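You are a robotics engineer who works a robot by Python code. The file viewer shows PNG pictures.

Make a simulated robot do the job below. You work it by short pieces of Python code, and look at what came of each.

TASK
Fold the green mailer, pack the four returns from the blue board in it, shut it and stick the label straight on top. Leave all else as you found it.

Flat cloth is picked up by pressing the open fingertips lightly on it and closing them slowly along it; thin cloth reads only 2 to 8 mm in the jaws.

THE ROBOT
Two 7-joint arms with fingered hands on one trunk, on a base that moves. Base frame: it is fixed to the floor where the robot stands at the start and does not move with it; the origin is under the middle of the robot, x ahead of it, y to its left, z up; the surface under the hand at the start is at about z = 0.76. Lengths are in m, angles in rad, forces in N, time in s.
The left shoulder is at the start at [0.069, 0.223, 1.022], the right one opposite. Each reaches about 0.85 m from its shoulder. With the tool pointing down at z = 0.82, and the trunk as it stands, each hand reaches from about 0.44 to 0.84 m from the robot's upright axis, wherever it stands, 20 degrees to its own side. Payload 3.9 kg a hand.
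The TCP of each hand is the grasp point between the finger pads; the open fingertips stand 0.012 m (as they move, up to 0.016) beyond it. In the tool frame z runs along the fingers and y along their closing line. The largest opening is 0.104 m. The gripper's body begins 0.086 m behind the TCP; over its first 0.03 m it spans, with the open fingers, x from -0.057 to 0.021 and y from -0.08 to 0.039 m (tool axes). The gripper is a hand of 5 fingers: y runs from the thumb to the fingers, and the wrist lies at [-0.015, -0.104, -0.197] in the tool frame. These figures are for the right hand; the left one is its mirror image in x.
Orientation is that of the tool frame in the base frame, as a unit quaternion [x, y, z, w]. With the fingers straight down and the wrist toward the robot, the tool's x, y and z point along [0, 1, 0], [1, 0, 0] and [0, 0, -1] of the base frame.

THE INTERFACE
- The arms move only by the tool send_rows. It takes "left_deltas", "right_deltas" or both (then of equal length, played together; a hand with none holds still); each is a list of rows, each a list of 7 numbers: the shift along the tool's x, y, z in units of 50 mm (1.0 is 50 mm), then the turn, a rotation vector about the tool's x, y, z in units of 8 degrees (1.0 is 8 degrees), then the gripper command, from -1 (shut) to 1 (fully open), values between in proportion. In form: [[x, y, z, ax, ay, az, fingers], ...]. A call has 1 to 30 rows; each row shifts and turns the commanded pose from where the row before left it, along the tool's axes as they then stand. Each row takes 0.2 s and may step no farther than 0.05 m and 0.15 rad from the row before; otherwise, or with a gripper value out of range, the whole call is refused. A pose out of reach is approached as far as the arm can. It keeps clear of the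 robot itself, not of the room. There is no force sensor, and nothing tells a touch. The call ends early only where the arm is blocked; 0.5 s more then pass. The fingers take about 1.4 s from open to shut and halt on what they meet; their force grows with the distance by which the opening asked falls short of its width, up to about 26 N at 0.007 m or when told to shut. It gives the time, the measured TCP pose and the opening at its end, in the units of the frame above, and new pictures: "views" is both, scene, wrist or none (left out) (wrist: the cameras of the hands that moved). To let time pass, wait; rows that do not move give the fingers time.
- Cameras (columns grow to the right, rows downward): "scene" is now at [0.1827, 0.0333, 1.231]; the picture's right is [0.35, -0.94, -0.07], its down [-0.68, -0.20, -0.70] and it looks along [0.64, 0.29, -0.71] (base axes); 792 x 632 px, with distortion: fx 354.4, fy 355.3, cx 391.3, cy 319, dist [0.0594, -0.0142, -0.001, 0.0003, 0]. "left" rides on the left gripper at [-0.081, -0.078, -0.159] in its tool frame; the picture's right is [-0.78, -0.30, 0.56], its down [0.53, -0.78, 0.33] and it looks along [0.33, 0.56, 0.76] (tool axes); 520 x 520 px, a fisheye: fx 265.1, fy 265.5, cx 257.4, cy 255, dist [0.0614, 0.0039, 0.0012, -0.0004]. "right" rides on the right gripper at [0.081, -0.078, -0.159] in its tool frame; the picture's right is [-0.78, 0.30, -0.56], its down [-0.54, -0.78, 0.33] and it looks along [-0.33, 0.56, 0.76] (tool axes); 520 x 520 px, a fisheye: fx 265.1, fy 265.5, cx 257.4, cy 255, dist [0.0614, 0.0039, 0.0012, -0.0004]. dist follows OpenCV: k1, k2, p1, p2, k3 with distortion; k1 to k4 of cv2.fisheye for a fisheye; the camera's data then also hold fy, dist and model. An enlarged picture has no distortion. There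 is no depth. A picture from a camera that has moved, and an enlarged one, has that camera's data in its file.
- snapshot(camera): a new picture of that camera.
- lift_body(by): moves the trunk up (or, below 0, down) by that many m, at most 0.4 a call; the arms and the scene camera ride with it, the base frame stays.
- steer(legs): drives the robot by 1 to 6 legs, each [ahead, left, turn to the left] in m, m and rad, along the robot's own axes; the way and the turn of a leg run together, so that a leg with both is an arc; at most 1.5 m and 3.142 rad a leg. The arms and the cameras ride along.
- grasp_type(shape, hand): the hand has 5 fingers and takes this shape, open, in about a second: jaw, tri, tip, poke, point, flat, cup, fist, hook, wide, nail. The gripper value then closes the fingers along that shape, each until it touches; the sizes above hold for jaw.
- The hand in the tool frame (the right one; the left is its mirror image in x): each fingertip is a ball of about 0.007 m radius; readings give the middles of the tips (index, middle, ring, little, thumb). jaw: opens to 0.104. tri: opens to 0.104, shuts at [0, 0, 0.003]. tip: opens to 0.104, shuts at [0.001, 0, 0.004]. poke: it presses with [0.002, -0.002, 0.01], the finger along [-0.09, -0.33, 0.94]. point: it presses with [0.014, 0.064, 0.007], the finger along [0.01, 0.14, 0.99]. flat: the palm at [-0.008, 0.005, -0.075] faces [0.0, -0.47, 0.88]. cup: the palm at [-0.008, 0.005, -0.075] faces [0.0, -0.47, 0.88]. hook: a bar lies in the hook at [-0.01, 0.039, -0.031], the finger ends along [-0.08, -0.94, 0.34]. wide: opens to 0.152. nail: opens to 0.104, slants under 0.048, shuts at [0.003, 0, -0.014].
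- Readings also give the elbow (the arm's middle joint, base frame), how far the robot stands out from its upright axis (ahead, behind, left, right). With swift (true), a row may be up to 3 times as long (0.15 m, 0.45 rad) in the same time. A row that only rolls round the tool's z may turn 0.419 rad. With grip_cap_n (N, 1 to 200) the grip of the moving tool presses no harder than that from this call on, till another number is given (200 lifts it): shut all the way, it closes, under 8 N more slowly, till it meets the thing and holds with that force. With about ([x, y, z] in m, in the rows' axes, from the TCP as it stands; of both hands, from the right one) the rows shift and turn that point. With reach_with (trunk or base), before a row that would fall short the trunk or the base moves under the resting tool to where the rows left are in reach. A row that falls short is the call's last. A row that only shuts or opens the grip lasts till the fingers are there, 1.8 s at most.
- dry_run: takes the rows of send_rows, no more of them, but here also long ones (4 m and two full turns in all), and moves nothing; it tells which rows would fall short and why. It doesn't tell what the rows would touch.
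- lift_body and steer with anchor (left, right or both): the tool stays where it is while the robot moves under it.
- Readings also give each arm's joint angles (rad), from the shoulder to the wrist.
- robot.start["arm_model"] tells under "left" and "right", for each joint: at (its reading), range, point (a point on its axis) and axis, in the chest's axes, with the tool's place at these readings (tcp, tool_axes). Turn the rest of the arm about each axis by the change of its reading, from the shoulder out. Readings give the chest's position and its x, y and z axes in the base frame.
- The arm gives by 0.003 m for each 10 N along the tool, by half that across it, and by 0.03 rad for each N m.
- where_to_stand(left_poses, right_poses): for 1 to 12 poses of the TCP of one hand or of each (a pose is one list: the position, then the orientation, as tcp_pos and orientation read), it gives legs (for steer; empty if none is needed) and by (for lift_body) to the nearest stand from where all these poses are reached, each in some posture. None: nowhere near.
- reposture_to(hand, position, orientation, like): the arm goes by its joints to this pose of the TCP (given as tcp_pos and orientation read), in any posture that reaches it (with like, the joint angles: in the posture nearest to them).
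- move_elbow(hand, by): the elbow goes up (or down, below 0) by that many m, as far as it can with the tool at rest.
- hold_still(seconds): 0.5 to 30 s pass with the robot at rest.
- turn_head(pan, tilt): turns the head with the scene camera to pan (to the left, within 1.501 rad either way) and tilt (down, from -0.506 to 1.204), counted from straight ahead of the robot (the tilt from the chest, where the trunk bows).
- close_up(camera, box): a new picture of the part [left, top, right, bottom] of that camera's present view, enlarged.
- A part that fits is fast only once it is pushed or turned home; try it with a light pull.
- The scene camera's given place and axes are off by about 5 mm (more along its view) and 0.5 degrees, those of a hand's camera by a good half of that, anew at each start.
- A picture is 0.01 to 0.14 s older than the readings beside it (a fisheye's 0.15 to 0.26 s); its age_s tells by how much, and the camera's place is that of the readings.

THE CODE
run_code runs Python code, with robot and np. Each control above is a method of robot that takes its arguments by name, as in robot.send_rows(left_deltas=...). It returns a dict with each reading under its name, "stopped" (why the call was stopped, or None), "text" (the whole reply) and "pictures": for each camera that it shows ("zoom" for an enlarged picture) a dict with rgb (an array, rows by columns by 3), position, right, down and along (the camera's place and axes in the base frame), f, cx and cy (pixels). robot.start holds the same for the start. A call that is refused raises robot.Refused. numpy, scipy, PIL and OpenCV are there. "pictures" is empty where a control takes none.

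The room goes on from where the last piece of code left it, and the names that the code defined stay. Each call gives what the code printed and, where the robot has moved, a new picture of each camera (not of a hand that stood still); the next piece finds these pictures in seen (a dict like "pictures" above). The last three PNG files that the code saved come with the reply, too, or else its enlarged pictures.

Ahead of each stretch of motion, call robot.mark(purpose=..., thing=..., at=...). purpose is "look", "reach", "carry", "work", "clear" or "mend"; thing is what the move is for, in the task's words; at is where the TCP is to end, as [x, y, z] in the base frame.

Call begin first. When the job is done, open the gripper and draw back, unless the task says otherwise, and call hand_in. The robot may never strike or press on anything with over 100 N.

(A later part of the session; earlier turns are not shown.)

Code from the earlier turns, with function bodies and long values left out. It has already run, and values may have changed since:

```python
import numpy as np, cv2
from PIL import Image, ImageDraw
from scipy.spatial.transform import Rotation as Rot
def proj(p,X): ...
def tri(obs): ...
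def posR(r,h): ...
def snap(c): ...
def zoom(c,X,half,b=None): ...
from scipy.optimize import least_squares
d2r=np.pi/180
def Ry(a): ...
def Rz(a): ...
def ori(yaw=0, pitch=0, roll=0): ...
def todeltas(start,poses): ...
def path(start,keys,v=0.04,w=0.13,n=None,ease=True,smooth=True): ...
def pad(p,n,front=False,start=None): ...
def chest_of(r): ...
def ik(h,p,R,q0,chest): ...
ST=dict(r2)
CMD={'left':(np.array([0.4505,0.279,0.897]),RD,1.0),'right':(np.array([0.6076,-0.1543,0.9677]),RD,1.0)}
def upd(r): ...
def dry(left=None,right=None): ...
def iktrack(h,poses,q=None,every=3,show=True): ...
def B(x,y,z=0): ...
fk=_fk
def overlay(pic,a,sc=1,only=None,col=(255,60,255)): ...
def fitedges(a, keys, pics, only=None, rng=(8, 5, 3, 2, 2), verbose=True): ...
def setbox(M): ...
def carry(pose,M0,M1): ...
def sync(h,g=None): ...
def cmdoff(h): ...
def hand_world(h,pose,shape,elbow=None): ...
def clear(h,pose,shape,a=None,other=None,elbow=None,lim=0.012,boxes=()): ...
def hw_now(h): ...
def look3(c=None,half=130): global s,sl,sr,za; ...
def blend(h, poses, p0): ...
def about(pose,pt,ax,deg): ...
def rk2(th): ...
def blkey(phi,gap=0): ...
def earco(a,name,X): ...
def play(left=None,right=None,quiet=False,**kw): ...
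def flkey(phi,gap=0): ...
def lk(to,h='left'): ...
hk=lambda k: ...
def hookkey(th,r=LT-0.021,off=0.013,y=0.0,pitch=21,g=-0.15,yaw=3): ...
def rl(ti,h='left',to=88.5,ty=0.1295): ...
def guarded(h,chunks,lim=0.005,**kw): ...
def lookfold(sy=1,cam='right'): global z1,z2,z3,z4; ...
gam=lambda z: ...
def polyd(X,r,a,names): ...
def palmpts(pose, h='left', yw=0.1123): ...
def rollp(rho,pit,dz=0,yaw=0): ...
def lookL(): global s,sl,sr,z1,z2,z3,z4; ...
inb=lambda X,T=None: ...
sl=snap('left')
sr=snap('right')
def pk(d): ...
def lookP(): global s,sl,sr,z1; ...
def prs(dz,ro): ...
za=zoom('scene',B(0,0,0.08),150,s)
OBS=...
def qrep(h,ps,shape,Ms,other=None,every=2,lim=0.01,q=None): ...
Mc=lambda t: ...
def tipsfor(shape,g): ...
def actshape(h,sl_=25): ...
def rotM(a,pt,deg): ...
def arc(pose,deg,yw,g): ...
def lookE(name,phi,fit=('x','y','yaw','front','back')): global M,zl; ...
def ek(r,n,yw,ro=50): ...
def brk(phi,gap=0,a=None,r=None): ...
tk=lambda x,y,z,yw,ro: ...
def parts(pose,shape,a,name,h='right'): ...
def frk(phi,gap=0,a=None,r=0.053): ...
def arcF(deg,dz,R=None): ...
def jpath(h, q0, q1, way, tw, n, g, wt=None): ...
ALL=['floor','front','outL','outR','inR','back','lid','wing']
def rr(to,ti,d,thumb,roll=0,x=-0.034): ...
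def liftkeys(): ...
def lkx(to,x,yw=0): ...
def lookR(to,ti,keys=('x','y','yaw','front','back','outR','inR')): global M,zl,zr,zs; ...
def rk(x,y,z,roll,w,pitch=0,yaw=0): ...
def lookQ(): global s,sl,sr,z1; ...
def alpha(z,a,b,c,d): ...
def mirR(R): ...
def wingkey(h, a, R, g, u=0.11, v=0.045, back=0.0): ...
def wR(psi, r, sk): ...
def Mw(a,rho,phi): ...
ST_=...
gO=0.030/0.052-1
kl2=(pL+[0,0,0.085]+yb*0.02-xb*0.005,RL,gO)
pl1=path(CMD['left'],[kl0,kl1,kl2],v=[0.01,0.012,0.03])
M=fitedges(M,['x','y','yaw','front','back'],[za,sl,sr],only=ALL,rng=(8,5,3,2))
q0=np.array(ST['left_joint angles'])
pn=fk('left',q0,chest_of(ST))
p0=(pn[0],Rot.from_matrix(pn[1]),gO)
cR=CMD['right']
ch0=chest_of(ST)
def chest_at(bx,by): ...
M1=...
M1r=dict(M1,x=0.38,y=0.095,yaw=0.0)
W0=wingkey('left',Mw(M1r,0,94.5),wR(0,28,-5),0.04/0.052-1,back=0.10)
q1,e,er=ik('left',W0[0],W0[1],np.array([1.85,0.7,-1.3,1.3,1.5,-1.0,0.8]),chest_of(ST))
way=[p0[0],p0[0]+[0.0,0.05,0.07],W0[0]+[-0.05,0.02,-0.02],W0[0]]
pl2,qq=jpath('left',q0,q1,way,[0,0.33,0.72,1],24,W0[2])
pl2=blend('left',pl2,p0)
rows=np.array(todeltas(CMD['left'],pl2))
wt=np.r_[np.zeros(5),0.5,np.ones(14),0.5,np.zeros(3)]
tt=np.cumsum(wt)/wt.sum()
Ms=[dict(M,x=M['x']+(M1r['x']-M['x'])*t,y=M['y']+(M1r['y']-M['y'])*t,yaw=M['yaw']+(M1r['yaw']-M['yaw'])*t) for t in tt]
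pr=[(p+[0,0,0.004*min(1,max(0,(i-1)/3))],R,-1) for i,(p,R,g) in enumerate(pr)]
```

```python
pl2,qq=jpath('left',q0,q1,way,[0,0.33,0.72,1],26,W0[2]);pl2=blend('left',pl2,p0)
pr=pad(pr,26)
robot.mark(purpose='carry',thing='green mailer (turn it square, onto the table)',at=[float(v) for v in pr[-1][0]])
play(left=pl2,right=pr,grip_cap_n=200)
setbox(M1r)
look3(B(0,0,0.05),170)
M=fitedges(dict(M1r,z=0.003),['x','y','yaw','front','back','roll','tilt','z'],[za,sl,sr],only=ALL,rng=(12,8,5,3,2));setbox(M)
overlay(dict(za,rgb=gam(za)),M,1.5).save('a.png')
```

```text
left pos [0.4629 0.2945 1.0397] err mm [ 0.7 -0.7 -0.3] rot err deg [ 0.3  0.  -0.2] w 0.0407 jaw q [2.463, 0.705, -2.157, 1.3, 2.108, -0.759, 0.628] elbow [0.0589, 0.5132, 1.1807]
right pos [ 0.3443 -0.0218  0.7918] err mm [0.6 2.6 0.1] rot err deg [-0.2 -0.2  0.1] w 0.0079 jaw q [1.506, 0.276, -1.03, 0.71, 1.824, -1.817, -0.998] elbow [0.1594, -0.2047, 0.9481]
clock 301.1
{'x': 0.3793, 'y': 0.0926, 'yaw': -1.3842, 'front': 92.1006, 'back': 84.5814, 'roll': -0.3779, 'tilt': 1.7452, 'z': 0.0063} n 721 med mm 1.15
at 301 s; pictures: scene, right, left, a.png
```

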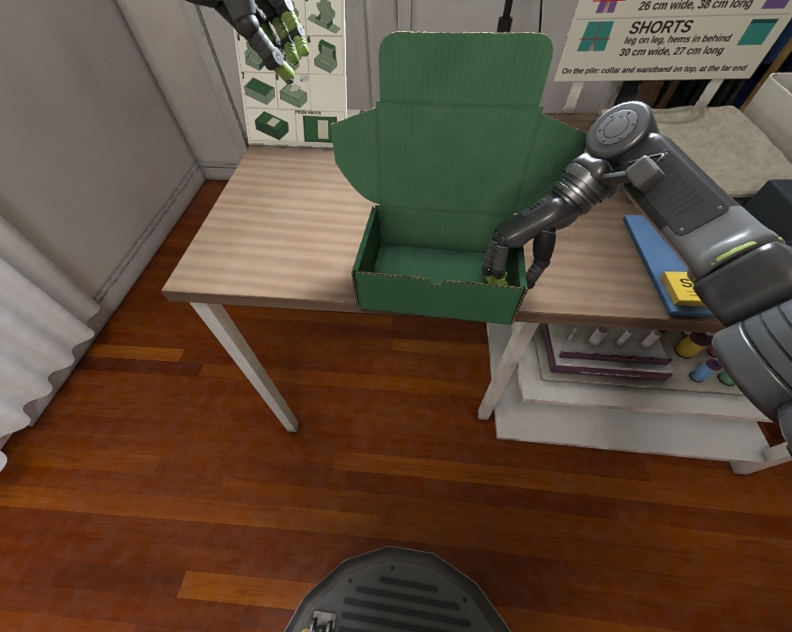

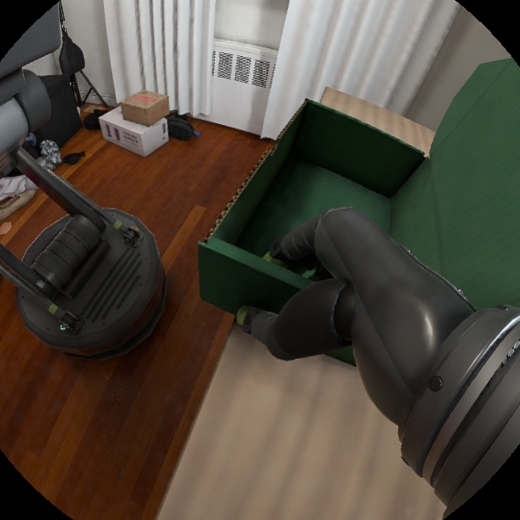

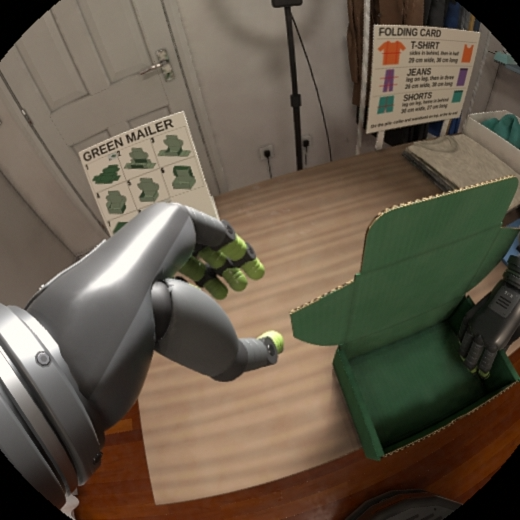

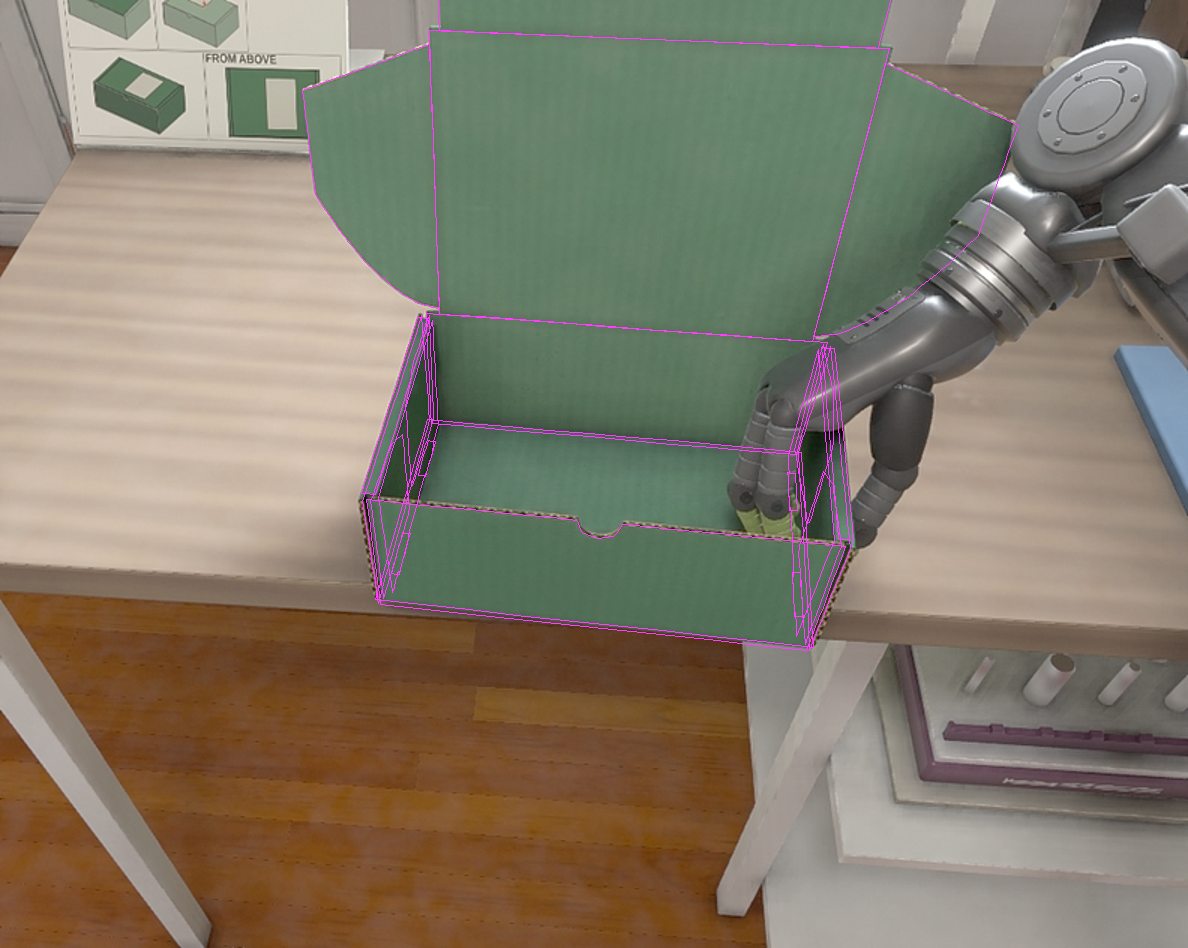

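```python
pR=posR(ST,'right')[0]
robot.mark(purpose='carry',thing='green mailer (onto the table, near the returns)',at=[float(v) for v in pR+[0.11,-0.095,0]])
r=upd(robot.steer(legs=[[0.11,-0.095,0.0]]));print(r['text'])
for h in('left','right'):
    sync(h);o=cmdoff(h);print(h,o);CMD[h]=(CMD[h][0]+o*(np.linalg.norm(o)>0.0012),CMD[h][1],CMD[h][2])
d=posR(ST,'right')[0]-pR
M=dict(M,x=M['x']+d[0],y=M['y']+d[1]);setbox(M)
look3(B(0,0,0.05),190)
M=fitedges(M,['x','y','yaw','front','back','roll','tilt','z'],[za,sl,sr],only=ALL,rng=(12,8,5,3,2));setbox(M)
overlay(dict(za,rgb=gam(za)),M,1.5).save('a.png')
```

```text
clock: 303.1
left_tcp_pos: [0.5713, 0.1999, 1.0393]
left_orientation: [0.68, 0.692, -0.14, 0.199]
left_grip_width: 0.0407
left_shape: jaw
left_fingertips: [[-0.0058, 0.0271, 0.0046], [0.011, 0.0271, 0.0043], [0.0277, 0.0273, 0.0005], [0.0439, 0.0294, -0.0124], [0.0004, -0.028, 0.0028]]
left_joint angles: [2.463, 0.705, -2.157, 1.3, 2.108, -0.759, 0.628]
left_elbow: [0.1662, 0.4166, 1.1767]
right_tcp_pos: [0.4533, -0.1174, 0.7912]
right_orientation: [-0.03, 0.972, -0.006, -0.234]
right_grip_width: 0.0078
right_shape: jaw
right_fingertips: [[0.0072, 0.0106, 0.0029], [-0.0104, 0.0091, 0.0017], [-0.0269, 0.0079, 0.0003], [-0.0417, 0.0086, -0.0118], [0.002, -0.0098, 0.0016]]
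right_joint angles: [1.503, 0.278, -1.03, 0.717, 1.824, -1.815, -0.995]
right_elbow: [0.2707, -0.3031, 0.946]
trunk travel left (down, up): [-0.15, 0.241]
robot x, y, heading: [-0.1082, -0.0055, 0.005]
stands out: [0.741, 0.431, 0.501, 0.372]
chest position: [-0.077, -0.0043, 1.0302]
chest axes: [[0.978, -0.0008, -0.2087], [0.0007, 1.0, -0.0008], [0.2087, 0.0007, 0.978]]
head pan, tilt: [0.15, 0.719]
left [0.0003 0.     0.0012]
right [ 0.0003 -0.0003 -0.0008]
{'x': 0.4909, 'y': -0.0023, 'yaw': -1.3467, 'front': 90.7844, 'back': 85.0468, 'roll': -0.2682, 'tilt': 1.683, 'z': 0.0051} n 700 med mm 1.09
at 303 s; pictures: scene, right, left, a.png
```

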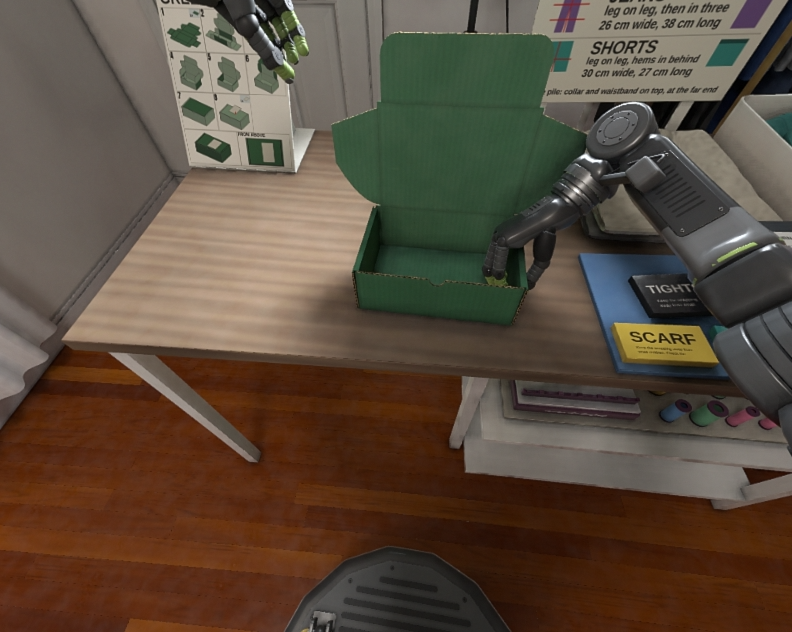

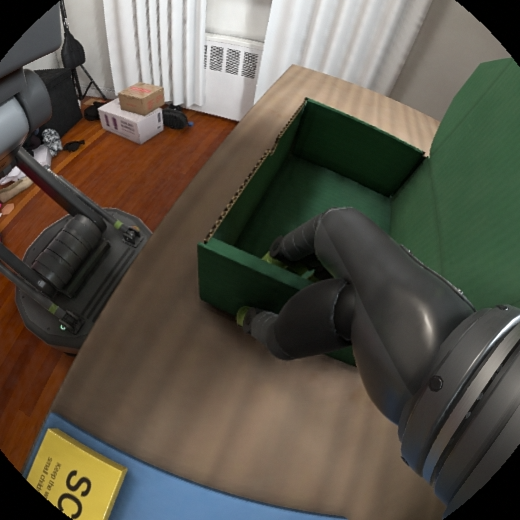

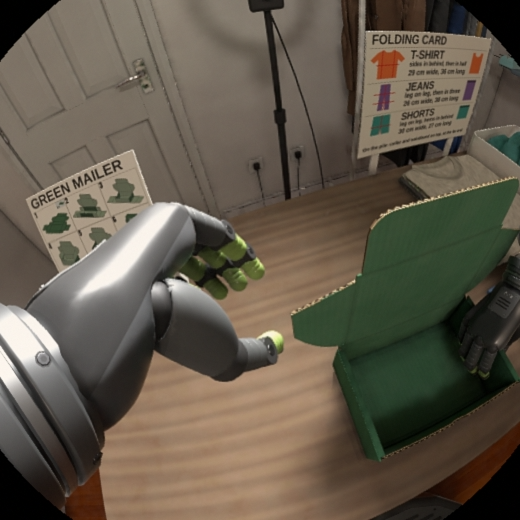

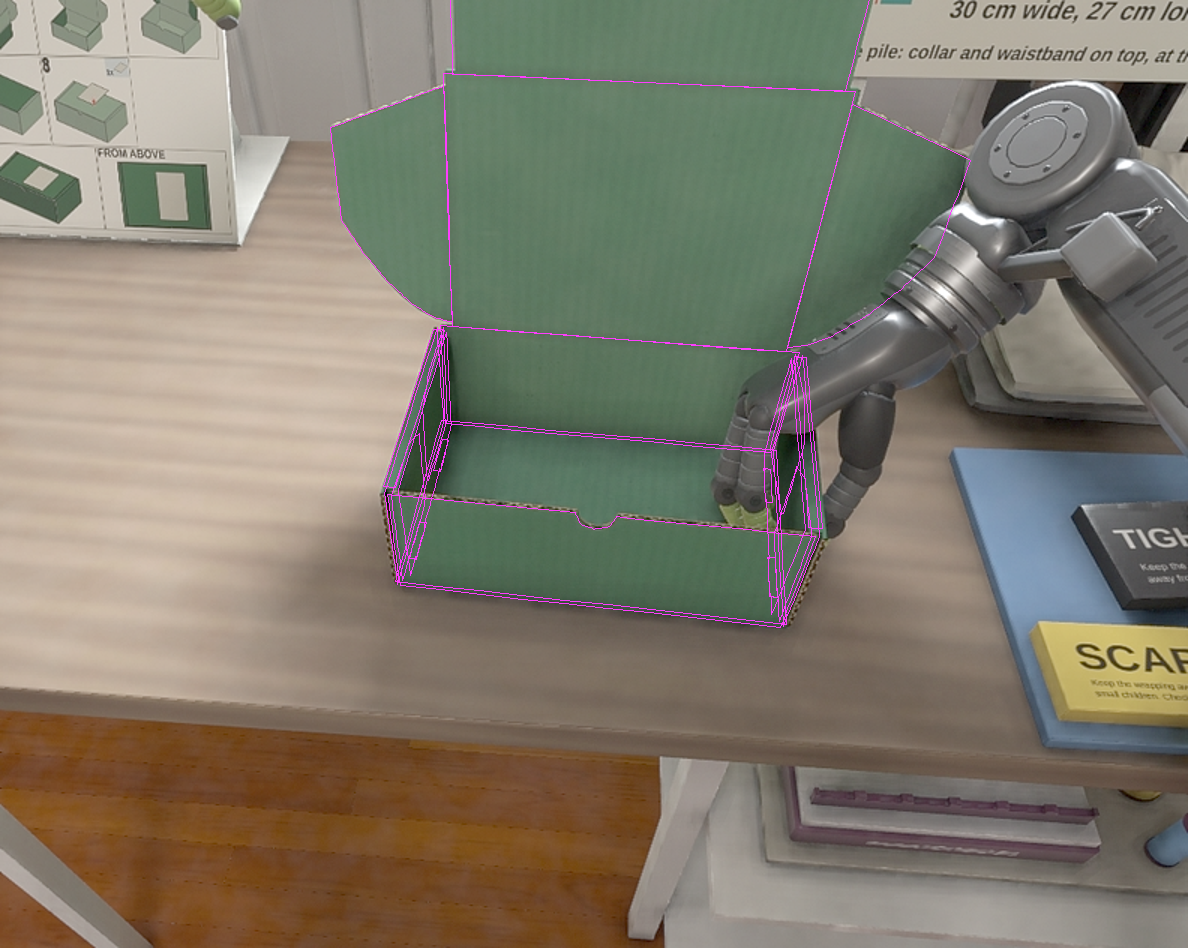

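```python
c=CMD['right'];M0=dict(M,z=0.001,tilt=0,roll=0)
ctr=np.array([M['x'],M['y'],0.76])
kd=about(c,c[0],[0,0,1],1.0);kd=(kd[0]+[0,0,-0.0045],kd[1],-1)
gO=0.034/0.052-1
ko=(kd[0]+[0,0,0.003],kd[1],gO)
k1=(kd[0]+[-0.004,0,0.04],Ry(-8)*kd[1],gO)
k2=(kd[0]+[-0.012,-0.005,0.092],Rz(-8)*Ry(-16)*kd[1],gO)
k3=(np.array([0.425,-0.20,0.915]),ori(45,0,5),0.2)
k4=(np.array([0.415,-0.29,0.90]),ori(3,0,0),0.55)
pa_=path(c,[kd],v=0.003)+[ (kd[0],kd[1],-0.75),ko,ko]
pb_=path(ko,[k1,k2,k3,k4],v=[0.02,0.025,0.04,0.04],w=0.14)
ps=pa_+pb_;print(len(pa_),len(pb_));dry(right=ps)
qs=qrep('right',ps,'jaw',M0,other=hw_now('left'),every=2,lim=0.012)
print(OBS)
```

```text
6 16
every row is in reach
right fingertips at the last pose, as now bent (base frame): [[0.425, -0.283, 0.896], [0.425, -0.3, 0.897], [0.425, -0.317, 0.899], [0.425, -0.332, 0.911], [0.406, -0.289, 0.897]]
0 [ 0.453 -0.117  0.79 ] [ 1.51  0.26 -1.03  0.68  1.82 -1.82 -1.02] e0 table:r3 11 | floor:r3 7,m3 11,l3 11 | earFR:i3 -3,m3 -2,t3 -0 | earBR:palm 6,l3 8,l1 12 | wingR:wrist -16 | outR:t3 -3,i3 -0,m3 1 | spR:palm 0,l1 6 | inR:i3 -7,m3 -6,r3 -3
2 [ 0.453 -0.117  0.787] [ 1.51  0.25 -1.04  0.66  1.82 -1.82 -1.04] e0 table:r3 7,m3 11,l3 11 | floor:r3 3,m3 7,l3 7 | earFR:i3 -3,m3 -2,t3 -0 | earBR:palm 4,l3 9 | wingR:wrist -18 | outR:t3 -3,i3 -0,m3 1 | spR:palm -2 | inR:i3 -7,m3 -6,r3 -3
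4 [ 0.453 -0.117  0.79 ] [ 1.51  0.25 -1.04  0.67  1.82 -1.83 -1.03] e0 table:r3 10 | floor:r3 6,m3 10 | earBR:palm 6 | wingR:wrist -18 | outR:palm 5 | spR:palm 1 | inR:palm 1,l1 6
6 [ 0.453 -0.117  0.799] [ 1.51  0.29 -1.03  0.76  1.82 -1.81 -1.  ] e0 wingR:wrist -13 | spR:palm 11 | inR:i3 10,m3 11,palm 12
8 [ 0.448 -0.118  0.841] [ 1.51  0.41 -0.98  1.06  1.81 -1.73 -0.85] e0 spR:i3 11 | inR:i3 9,m3 10
10 [ 0.44  -0.124  0.883] [ 1.53  0.53 -0.94  1.32  1.77 -1.62 -0.62] e0 
12 [ 0.433 -0.148  0.902] [ 1.51  0.68 -0.91  1.52  1.69 -1.52 -0.34] e0 
14 [ 0.428 -0.183  0.913] [ 1.49  0.82 -0.88  1.7   1.6  -1.44 -0.09] e0 
16 [ 0.423 -0.215  0.915] [ 1.47  0.94 -0.87  1.84  1.46 -1.41  0.18] e0 
18 [ 0.419 -0.247  0.912] [ 1.46  1.02 -0.88  1.94  1.32 -1.43  0.44] e0 
20 [ 0.416 -0.281  0.903] [ 1.45  1.08 -0.89  2.01  1.17 -1.49  0.69] e0 
21 [ 0.415 -0.29   0.9  ] [ 1.44  1.1  -0.9   2.02  1.13 -1.5   0.75] e0 
[('board', array([ 0.465, -0.43 ,  0.765]), 2.5, array([0.112, 0.19 , 0.005])), ('scarf', array([ 0.394, -0.312,  0.777]), 3.5, array([0.029, 0.055, 0.008])), ('tights', array([ 0.486, -0.356,  0.777]), 9, array([0.037, 0.049, 0.008])), ('printer', array([ 0.53, -0.49,  0.81]), 2.5, array([0.055, 0.065, 0.045])), ('clothes', array([ 0.75, -0.42,  0.78]), 0, array([0.13, 0.17, 0.02]))]
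at 303 s; pictures: scene
```

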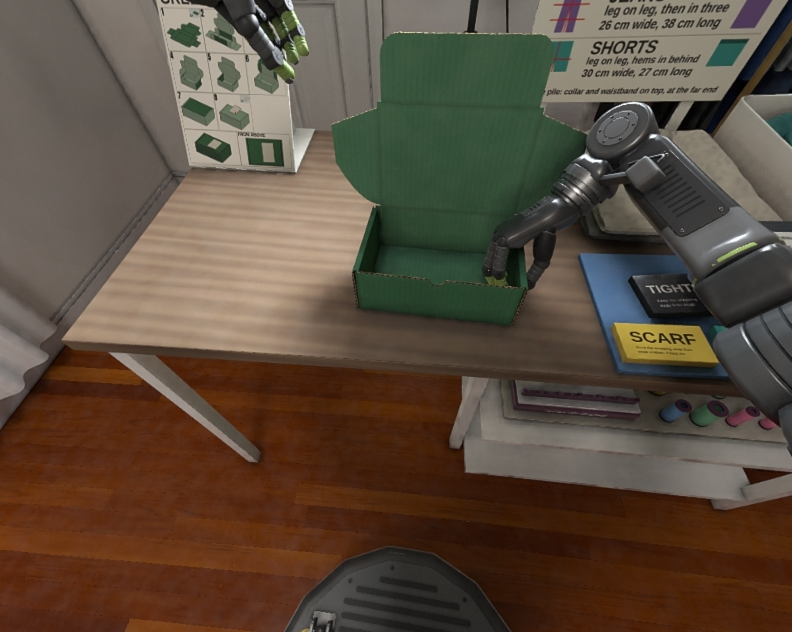

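```python
robot.mark(purpose='clear',thing='green mailer (set it down and let go)',at=[float(v) for v in k2[0]])
play(right=pa_+[ko]+pb_[:5],quiet=True)
robot.mark(purpose='reach',thing='returns on the blue board',at=[float(v) for v in k4[0]])
play(right=pb_[5:])
r=upd(robot.turn_head(pan=-0.45,tilt=0.72))
s=snap('scene');sr=snap('right');sl=snap('left')
zi=zoom('scene',np.array([0.44,-0.40,0.78]),110,s);zw=zoom('right',np.array([0.44,-0.38,0.78]),170,sr)
Image.fromarray(gam(zi)).resize((1188,948),Image.BICUBIC).save('a.png');Image.fromarray(gam(zw)).resize((1040,1040),Image.BICUBIC).save('b.png')
```

```text
right pos [ 0.4151 -0.29    0.8985] err mm [ 0.1  0.  -1.5] rot err deg [ 0.2  0.2 -0.1] w 0.0804 jaw q [1.459, 1.108, -0.923, 2.026, 1.141, -1.491, 0.756] elbow [0.1148, -0.5145, 0.9842]
clock 309.7
at 311 s; pictures: scene, right, a.png, b.png
```

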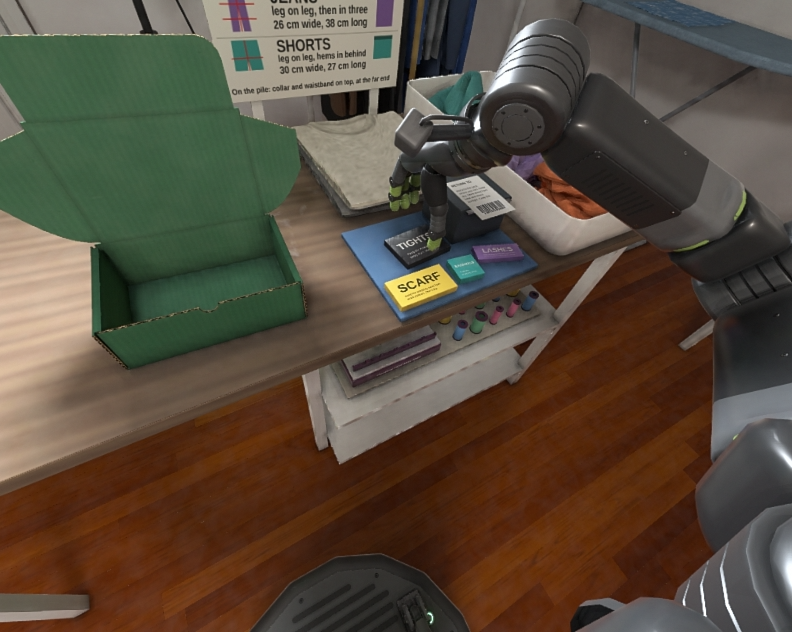

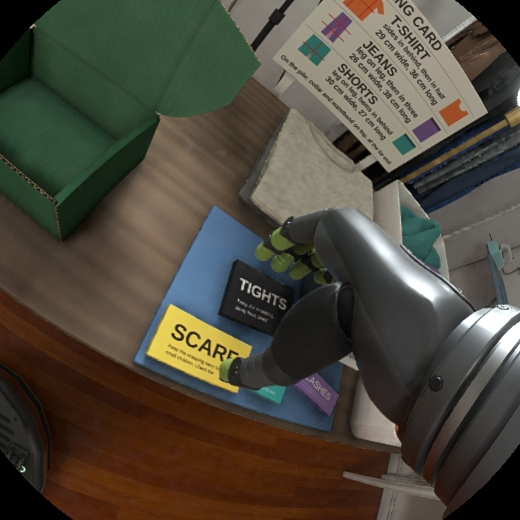

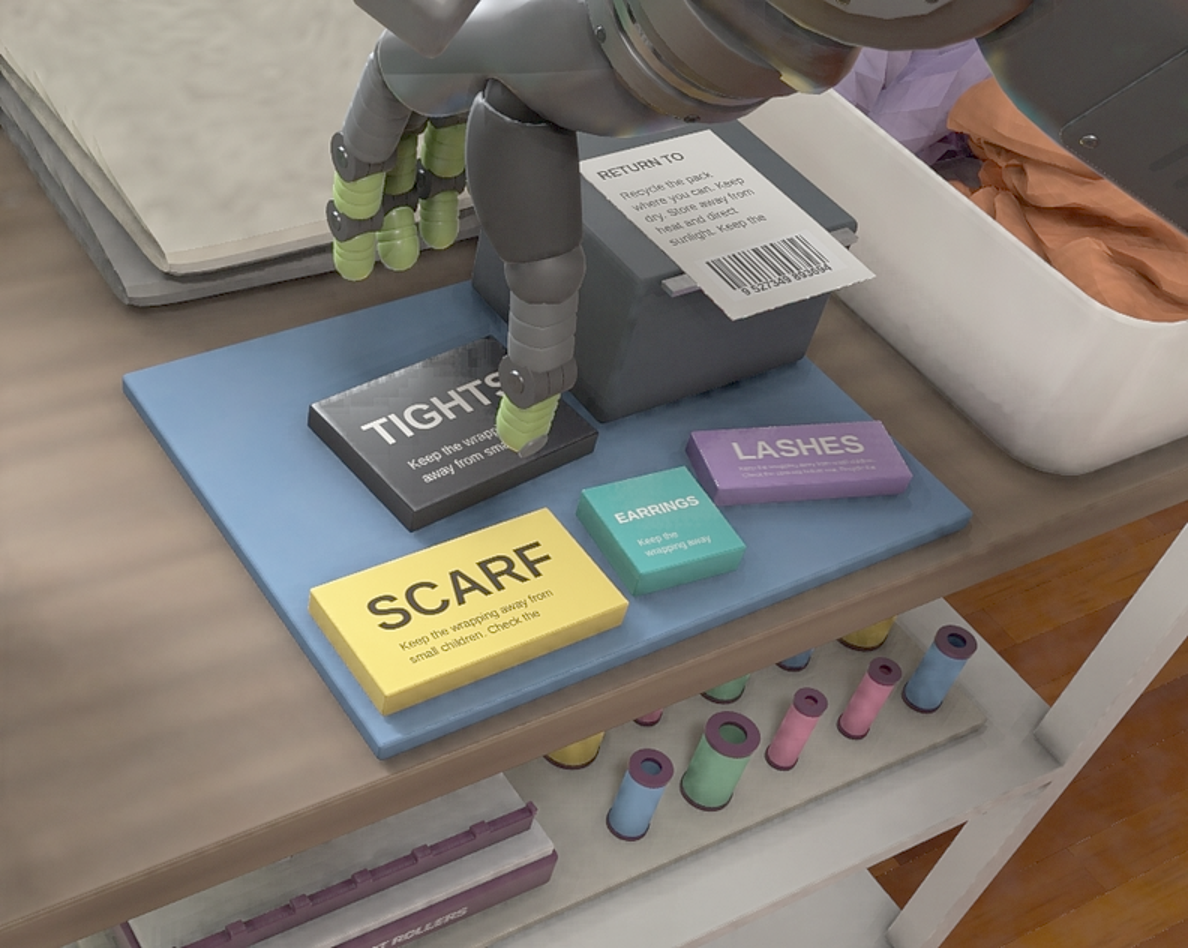

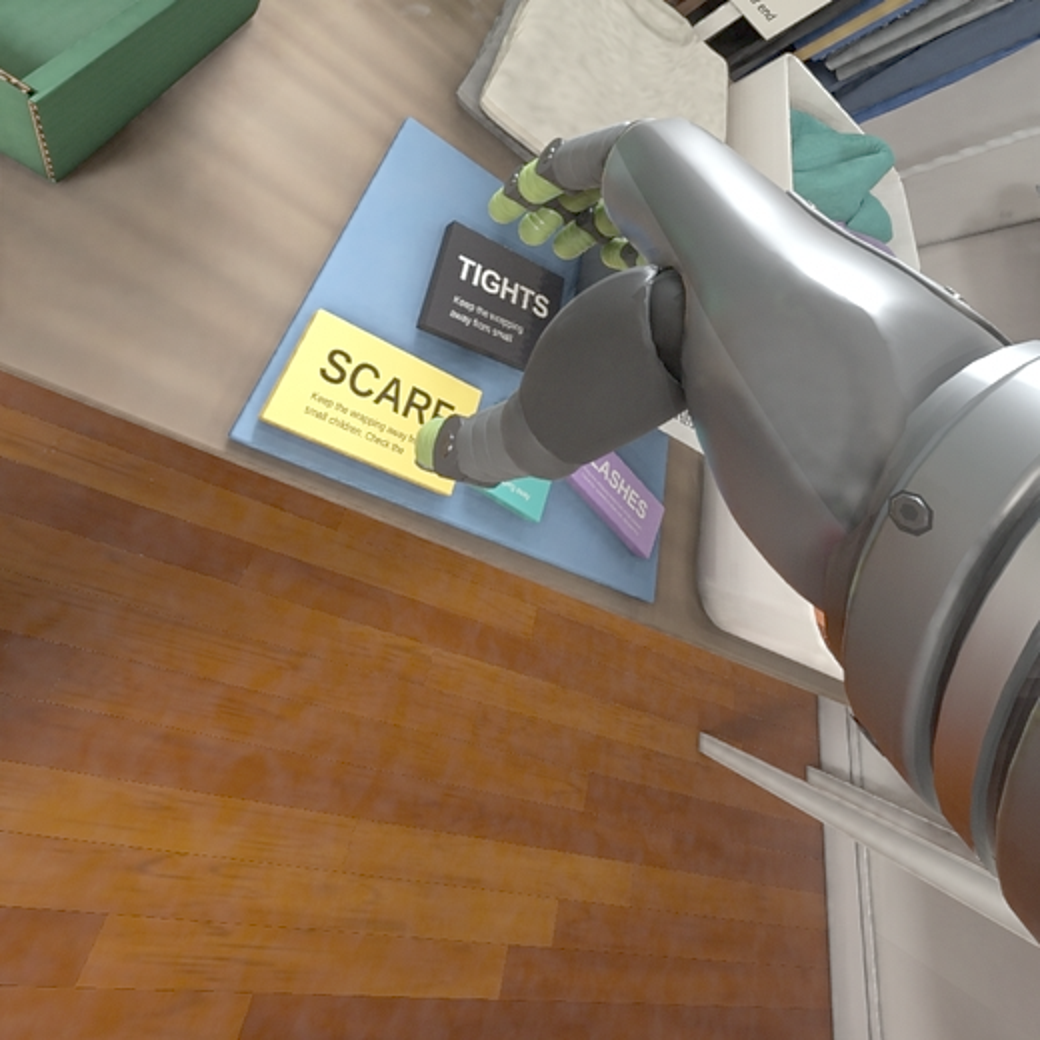

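```python
U=lambda uv,sc:(np.array(uv,float)+.5)/sc-.5
CN={'fl':(1,1),'fr':(1,-1),'nr':(-1,-1),'nl':(-1,1)}
def cub(p,c,top,zb): # p: x,y,yaw,lx,ly,h
    return np.array([p[0],p[1],zb+(p[5] if top else 0)])+Rz(p[2]).apply([CN[c][0]*p[3]/2,CN[c][1]*p[4]/2,0])
ob={'scarf':[(zi,'fl',1,(311,591)),(zi,'fr',1,(546,508)),(zi,'nr',1,(628,602)),(zi,'nl',1,(383,697)),(zi,'nl',0,(386,714)),(zi,'nr',0,(624,620)),(zi,'fl',0,(311,610)),(zw,'fl',1,(319,309)),(zw,'fr',1,(481,390)),(zw,'nr',1,(450,494)),(zw,'nl',1,(259,417))],
'tights':[(zi,'fl',1,(309,406)),(zi,'fr',1,(491,335)),(zi,'nr',1,(598,431)),(zi,'nl',1,(411,511)),(zi,'nl',0,(412,531)),(zi,'nr',0,(594,450)),(zi,'fl',0,(309,426)),(zw,'fl',1,(453,222)),(zw,'nl',1,(417,324)),(zw,'fr',1,(565,279))],
'earrings':[(zi,'fl',1,(581,492)),(zi,'fr',1,(685,466)),(zi,'nr',1,(745,545)),(zi,'nl',1,(638,573)),(zi,'nl',0,(635,594)),(zi,'nr',0,(741,565)),(zi,'fl',0,(577,513)),(zw,'nr',1,(539,521))],
'lashes':[(zi,'fl',1,(691,433)),(zi,'fr',1,(881,421)),(zi,'nr',1,(911,475)),(zi,'nl',1,(720,489)),(zi,'nl',0,(717,504)),(zi,'nr',0,(908,491)),(zi,'fl',0,(687,449)),(zw,'nr',1,(647,557)),(zw,'fr',1,(665,507))]}
IT={}
for n,o in ob.items():
    def f(x): return np.concatenate([proj(pic,cub(x[:6],c,t,x[6]))-U(uv,1.5 if pic is zi else 2) for pic,c,t,uv in o])
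    r_=least_squares(f,[0.42,-0.38,0,0.05,0.08,0.015,0.77],x_scale=[.01,.01,5,.01,.01,.01,.01]);IT[n]=r_.x;print(n,r_.x.round(4),'rms px',np.sqrt((r_.fun**2).mean()).round(2))
for a,b in[((123,376),(409,117)),((380,749),(228,436)),((971,514),(653,601))]: print(tri([(zi,U(a,1.5)),(zw,U(b,2))]))
zl_=zoom('scene',np.array([0.50,-0.50,0.83]),45,s);Image.fromarray(gam(zl_)).resize((1584,1264),Image.BICUBIC).save('a.png')
M0=fitedges(M0,['x','y','yaw','front','back'],[zoom('scene',B(0,0,0.08),170,s),sl,sr],only=ALL,rng=(8,5,3,2));M=M0;setbox(M)
zb_=zoom('left',B(0,-0.05,0.04),70,sl);overlay(dict(zb_,rgb=gam(zb_)),M,2,only=['floor','front','back']).save('b.png')
zb_=zoom('scene',B(0,0,0.04),100,s);Image.fromarray(gam(zb_)).resize((1188,948),Image.BICUBIC).save('c.png')
```

```text
scarf [ 0.3941 -0.3107  3.8182  0.0566  0.1095  0.0098  0.7748] rms px 0.99
tights [ 0.4819 -0.3506  9.2819  0.0719  0.0981  0.0104  0.7795] rms px 0.87
earrings [ 0.4038 -0.4064 -2.5753  0.0482  0.0503  0.0111  0.7736] rms px 0.9
lashes [  0.42    -0.4919 -14.5717   0.0355   0.0898   0.0081   0.7709] rms px 0.91
(array([ 0.5717, -0.2383,  0.7726]), [0.0002, 0.0002])
(array([ 0.3508, -0.2511,  0.7706]), [0.0002, 0.0002])
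(array([ 0.3701, -0.551 ,  0.7687]), [0.0005, 0.0005])
{'x': 0.4928, 'y': -0.0021, 'yaw': -0.5135, 'front': 91.3834, 'back': 85.2125} n 674 med mm 0.98
at 311 s; pictures: a.png, b.png, c.png
```

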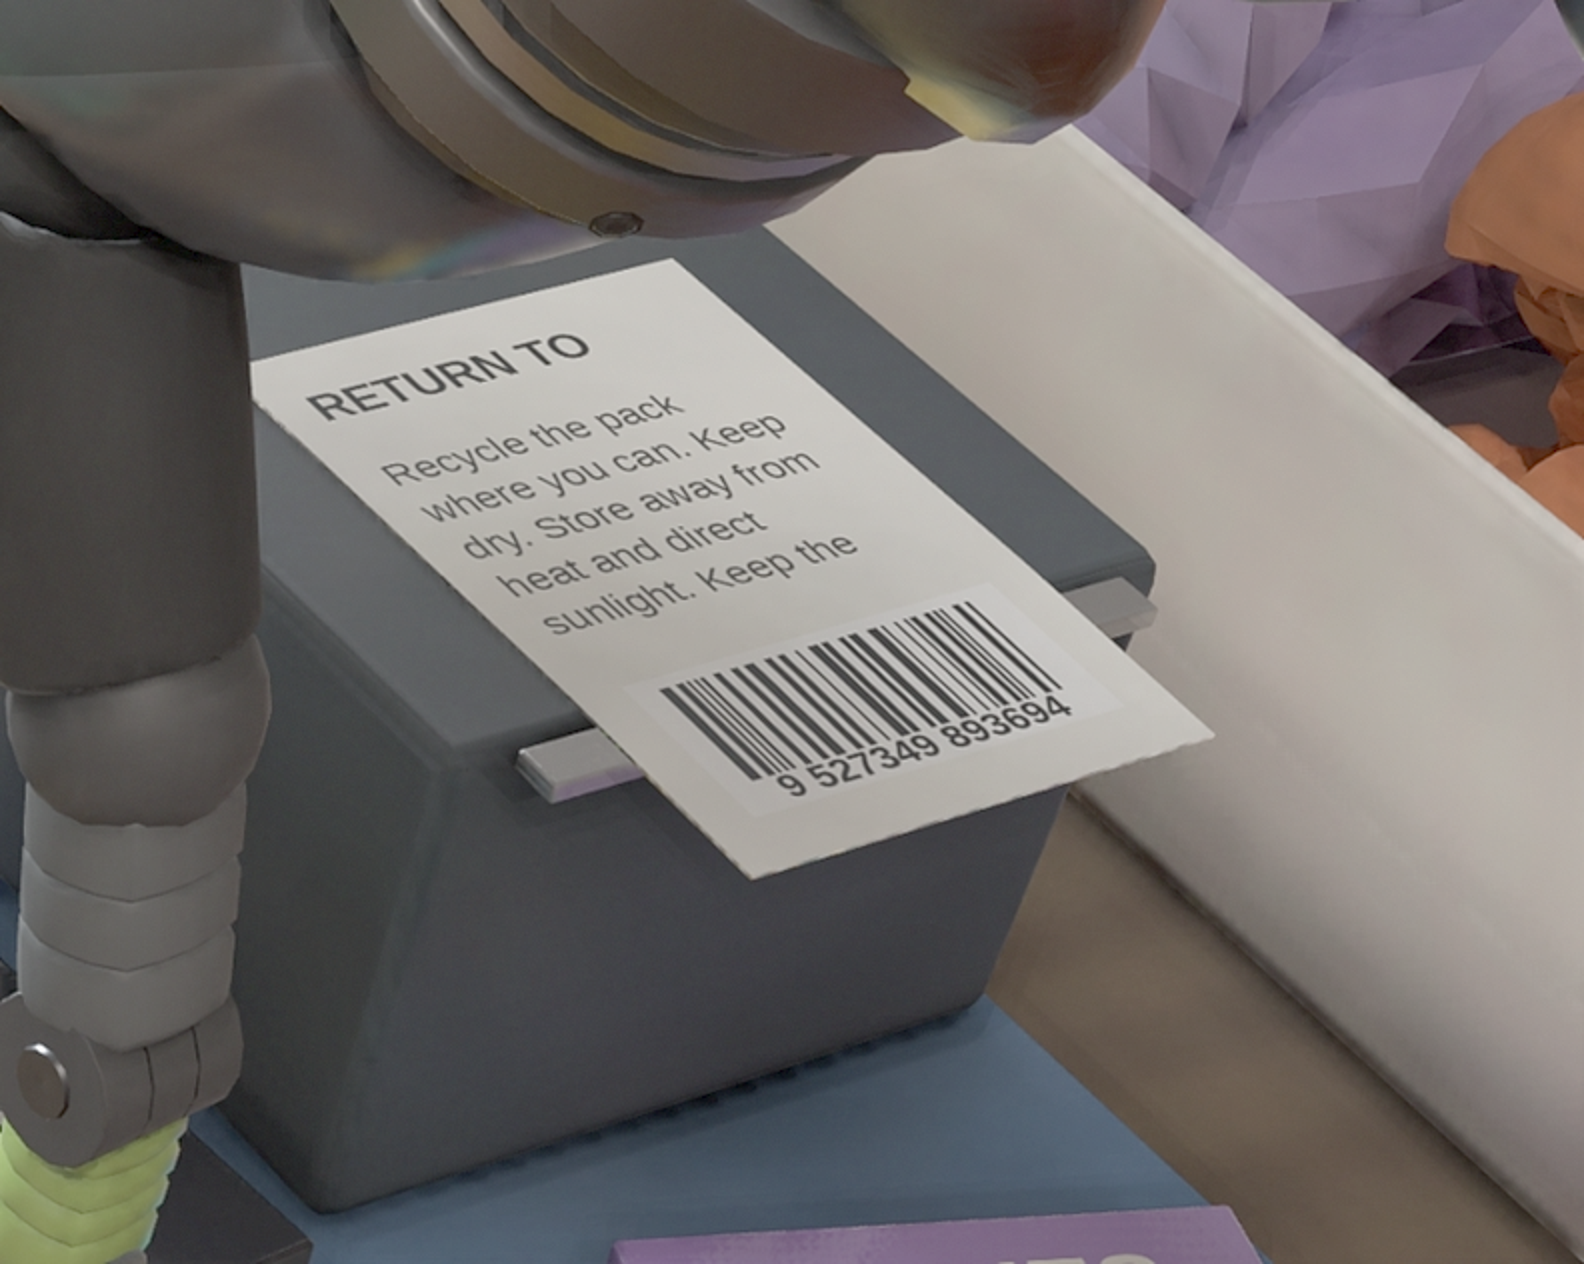

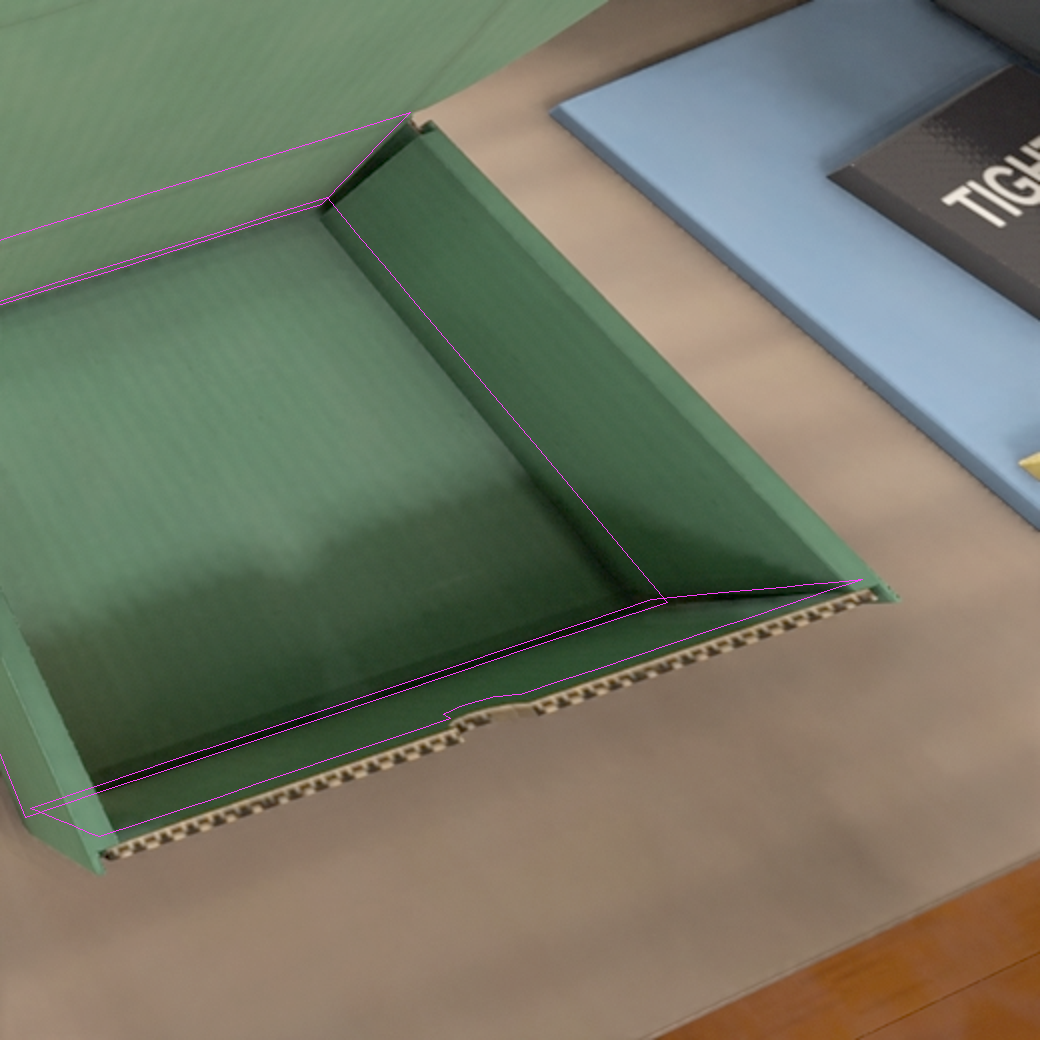

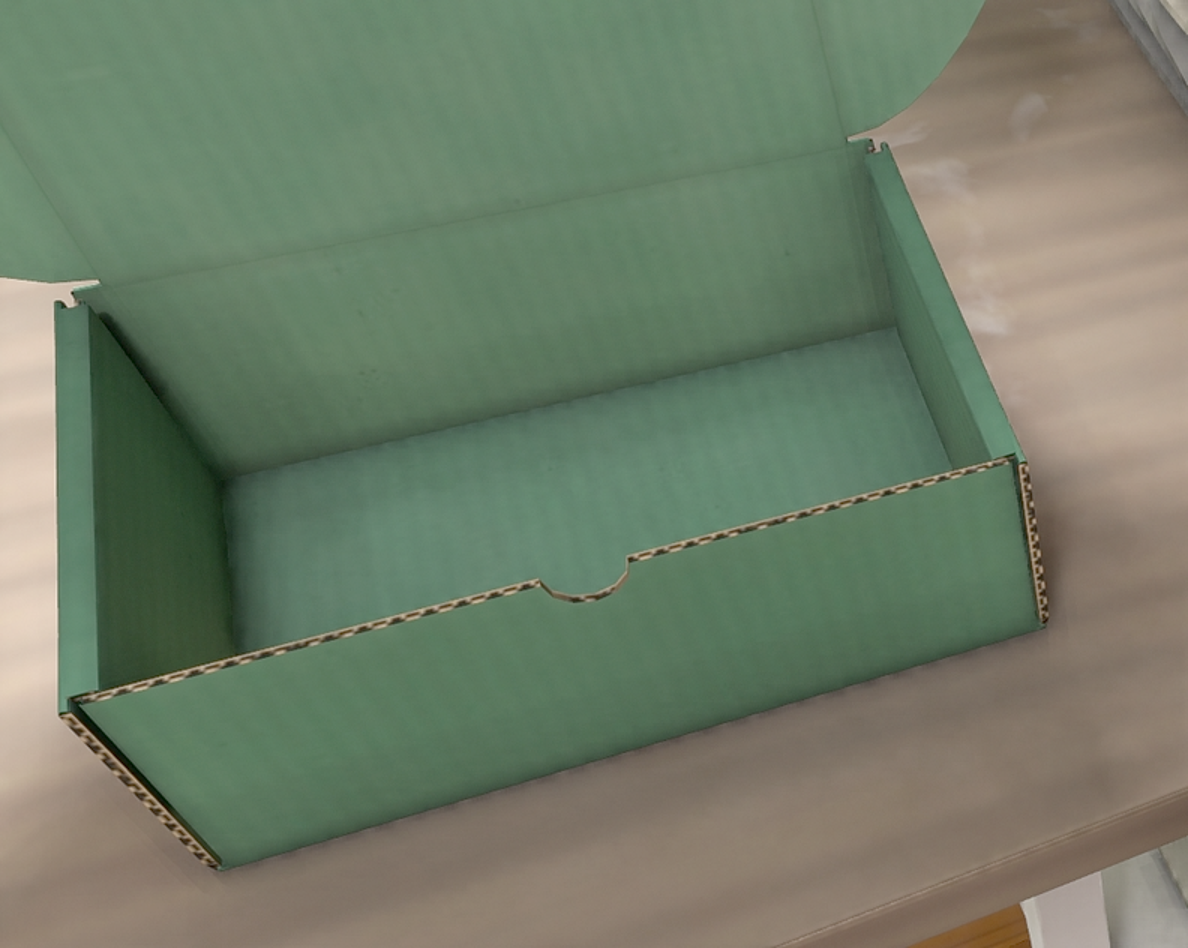

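```python
zq1=zoom('scene',np.array([0.365,-0.265,0.775]),22,s)
zq2=zoom('scene',np.array([0.405,-0.45,0.775]),32,s)
zq3=zoom('left',np.array([0.45,-0.30,0.775]),45,sl)
Image.fromarray(gam(zq1)).resize((1584,1264),Image.BICUBIC).save('a.png');Image.fromarray(gam(zq2)).resize((1584,1264),Image.BICUBIC).save('b.png');Image.fromarray(gam(zq3)).resize((1040,1040),Image.BICUBIC).save('c.png')
```

```text
at 311 s; pictures: a.png, b.png, c.png
```

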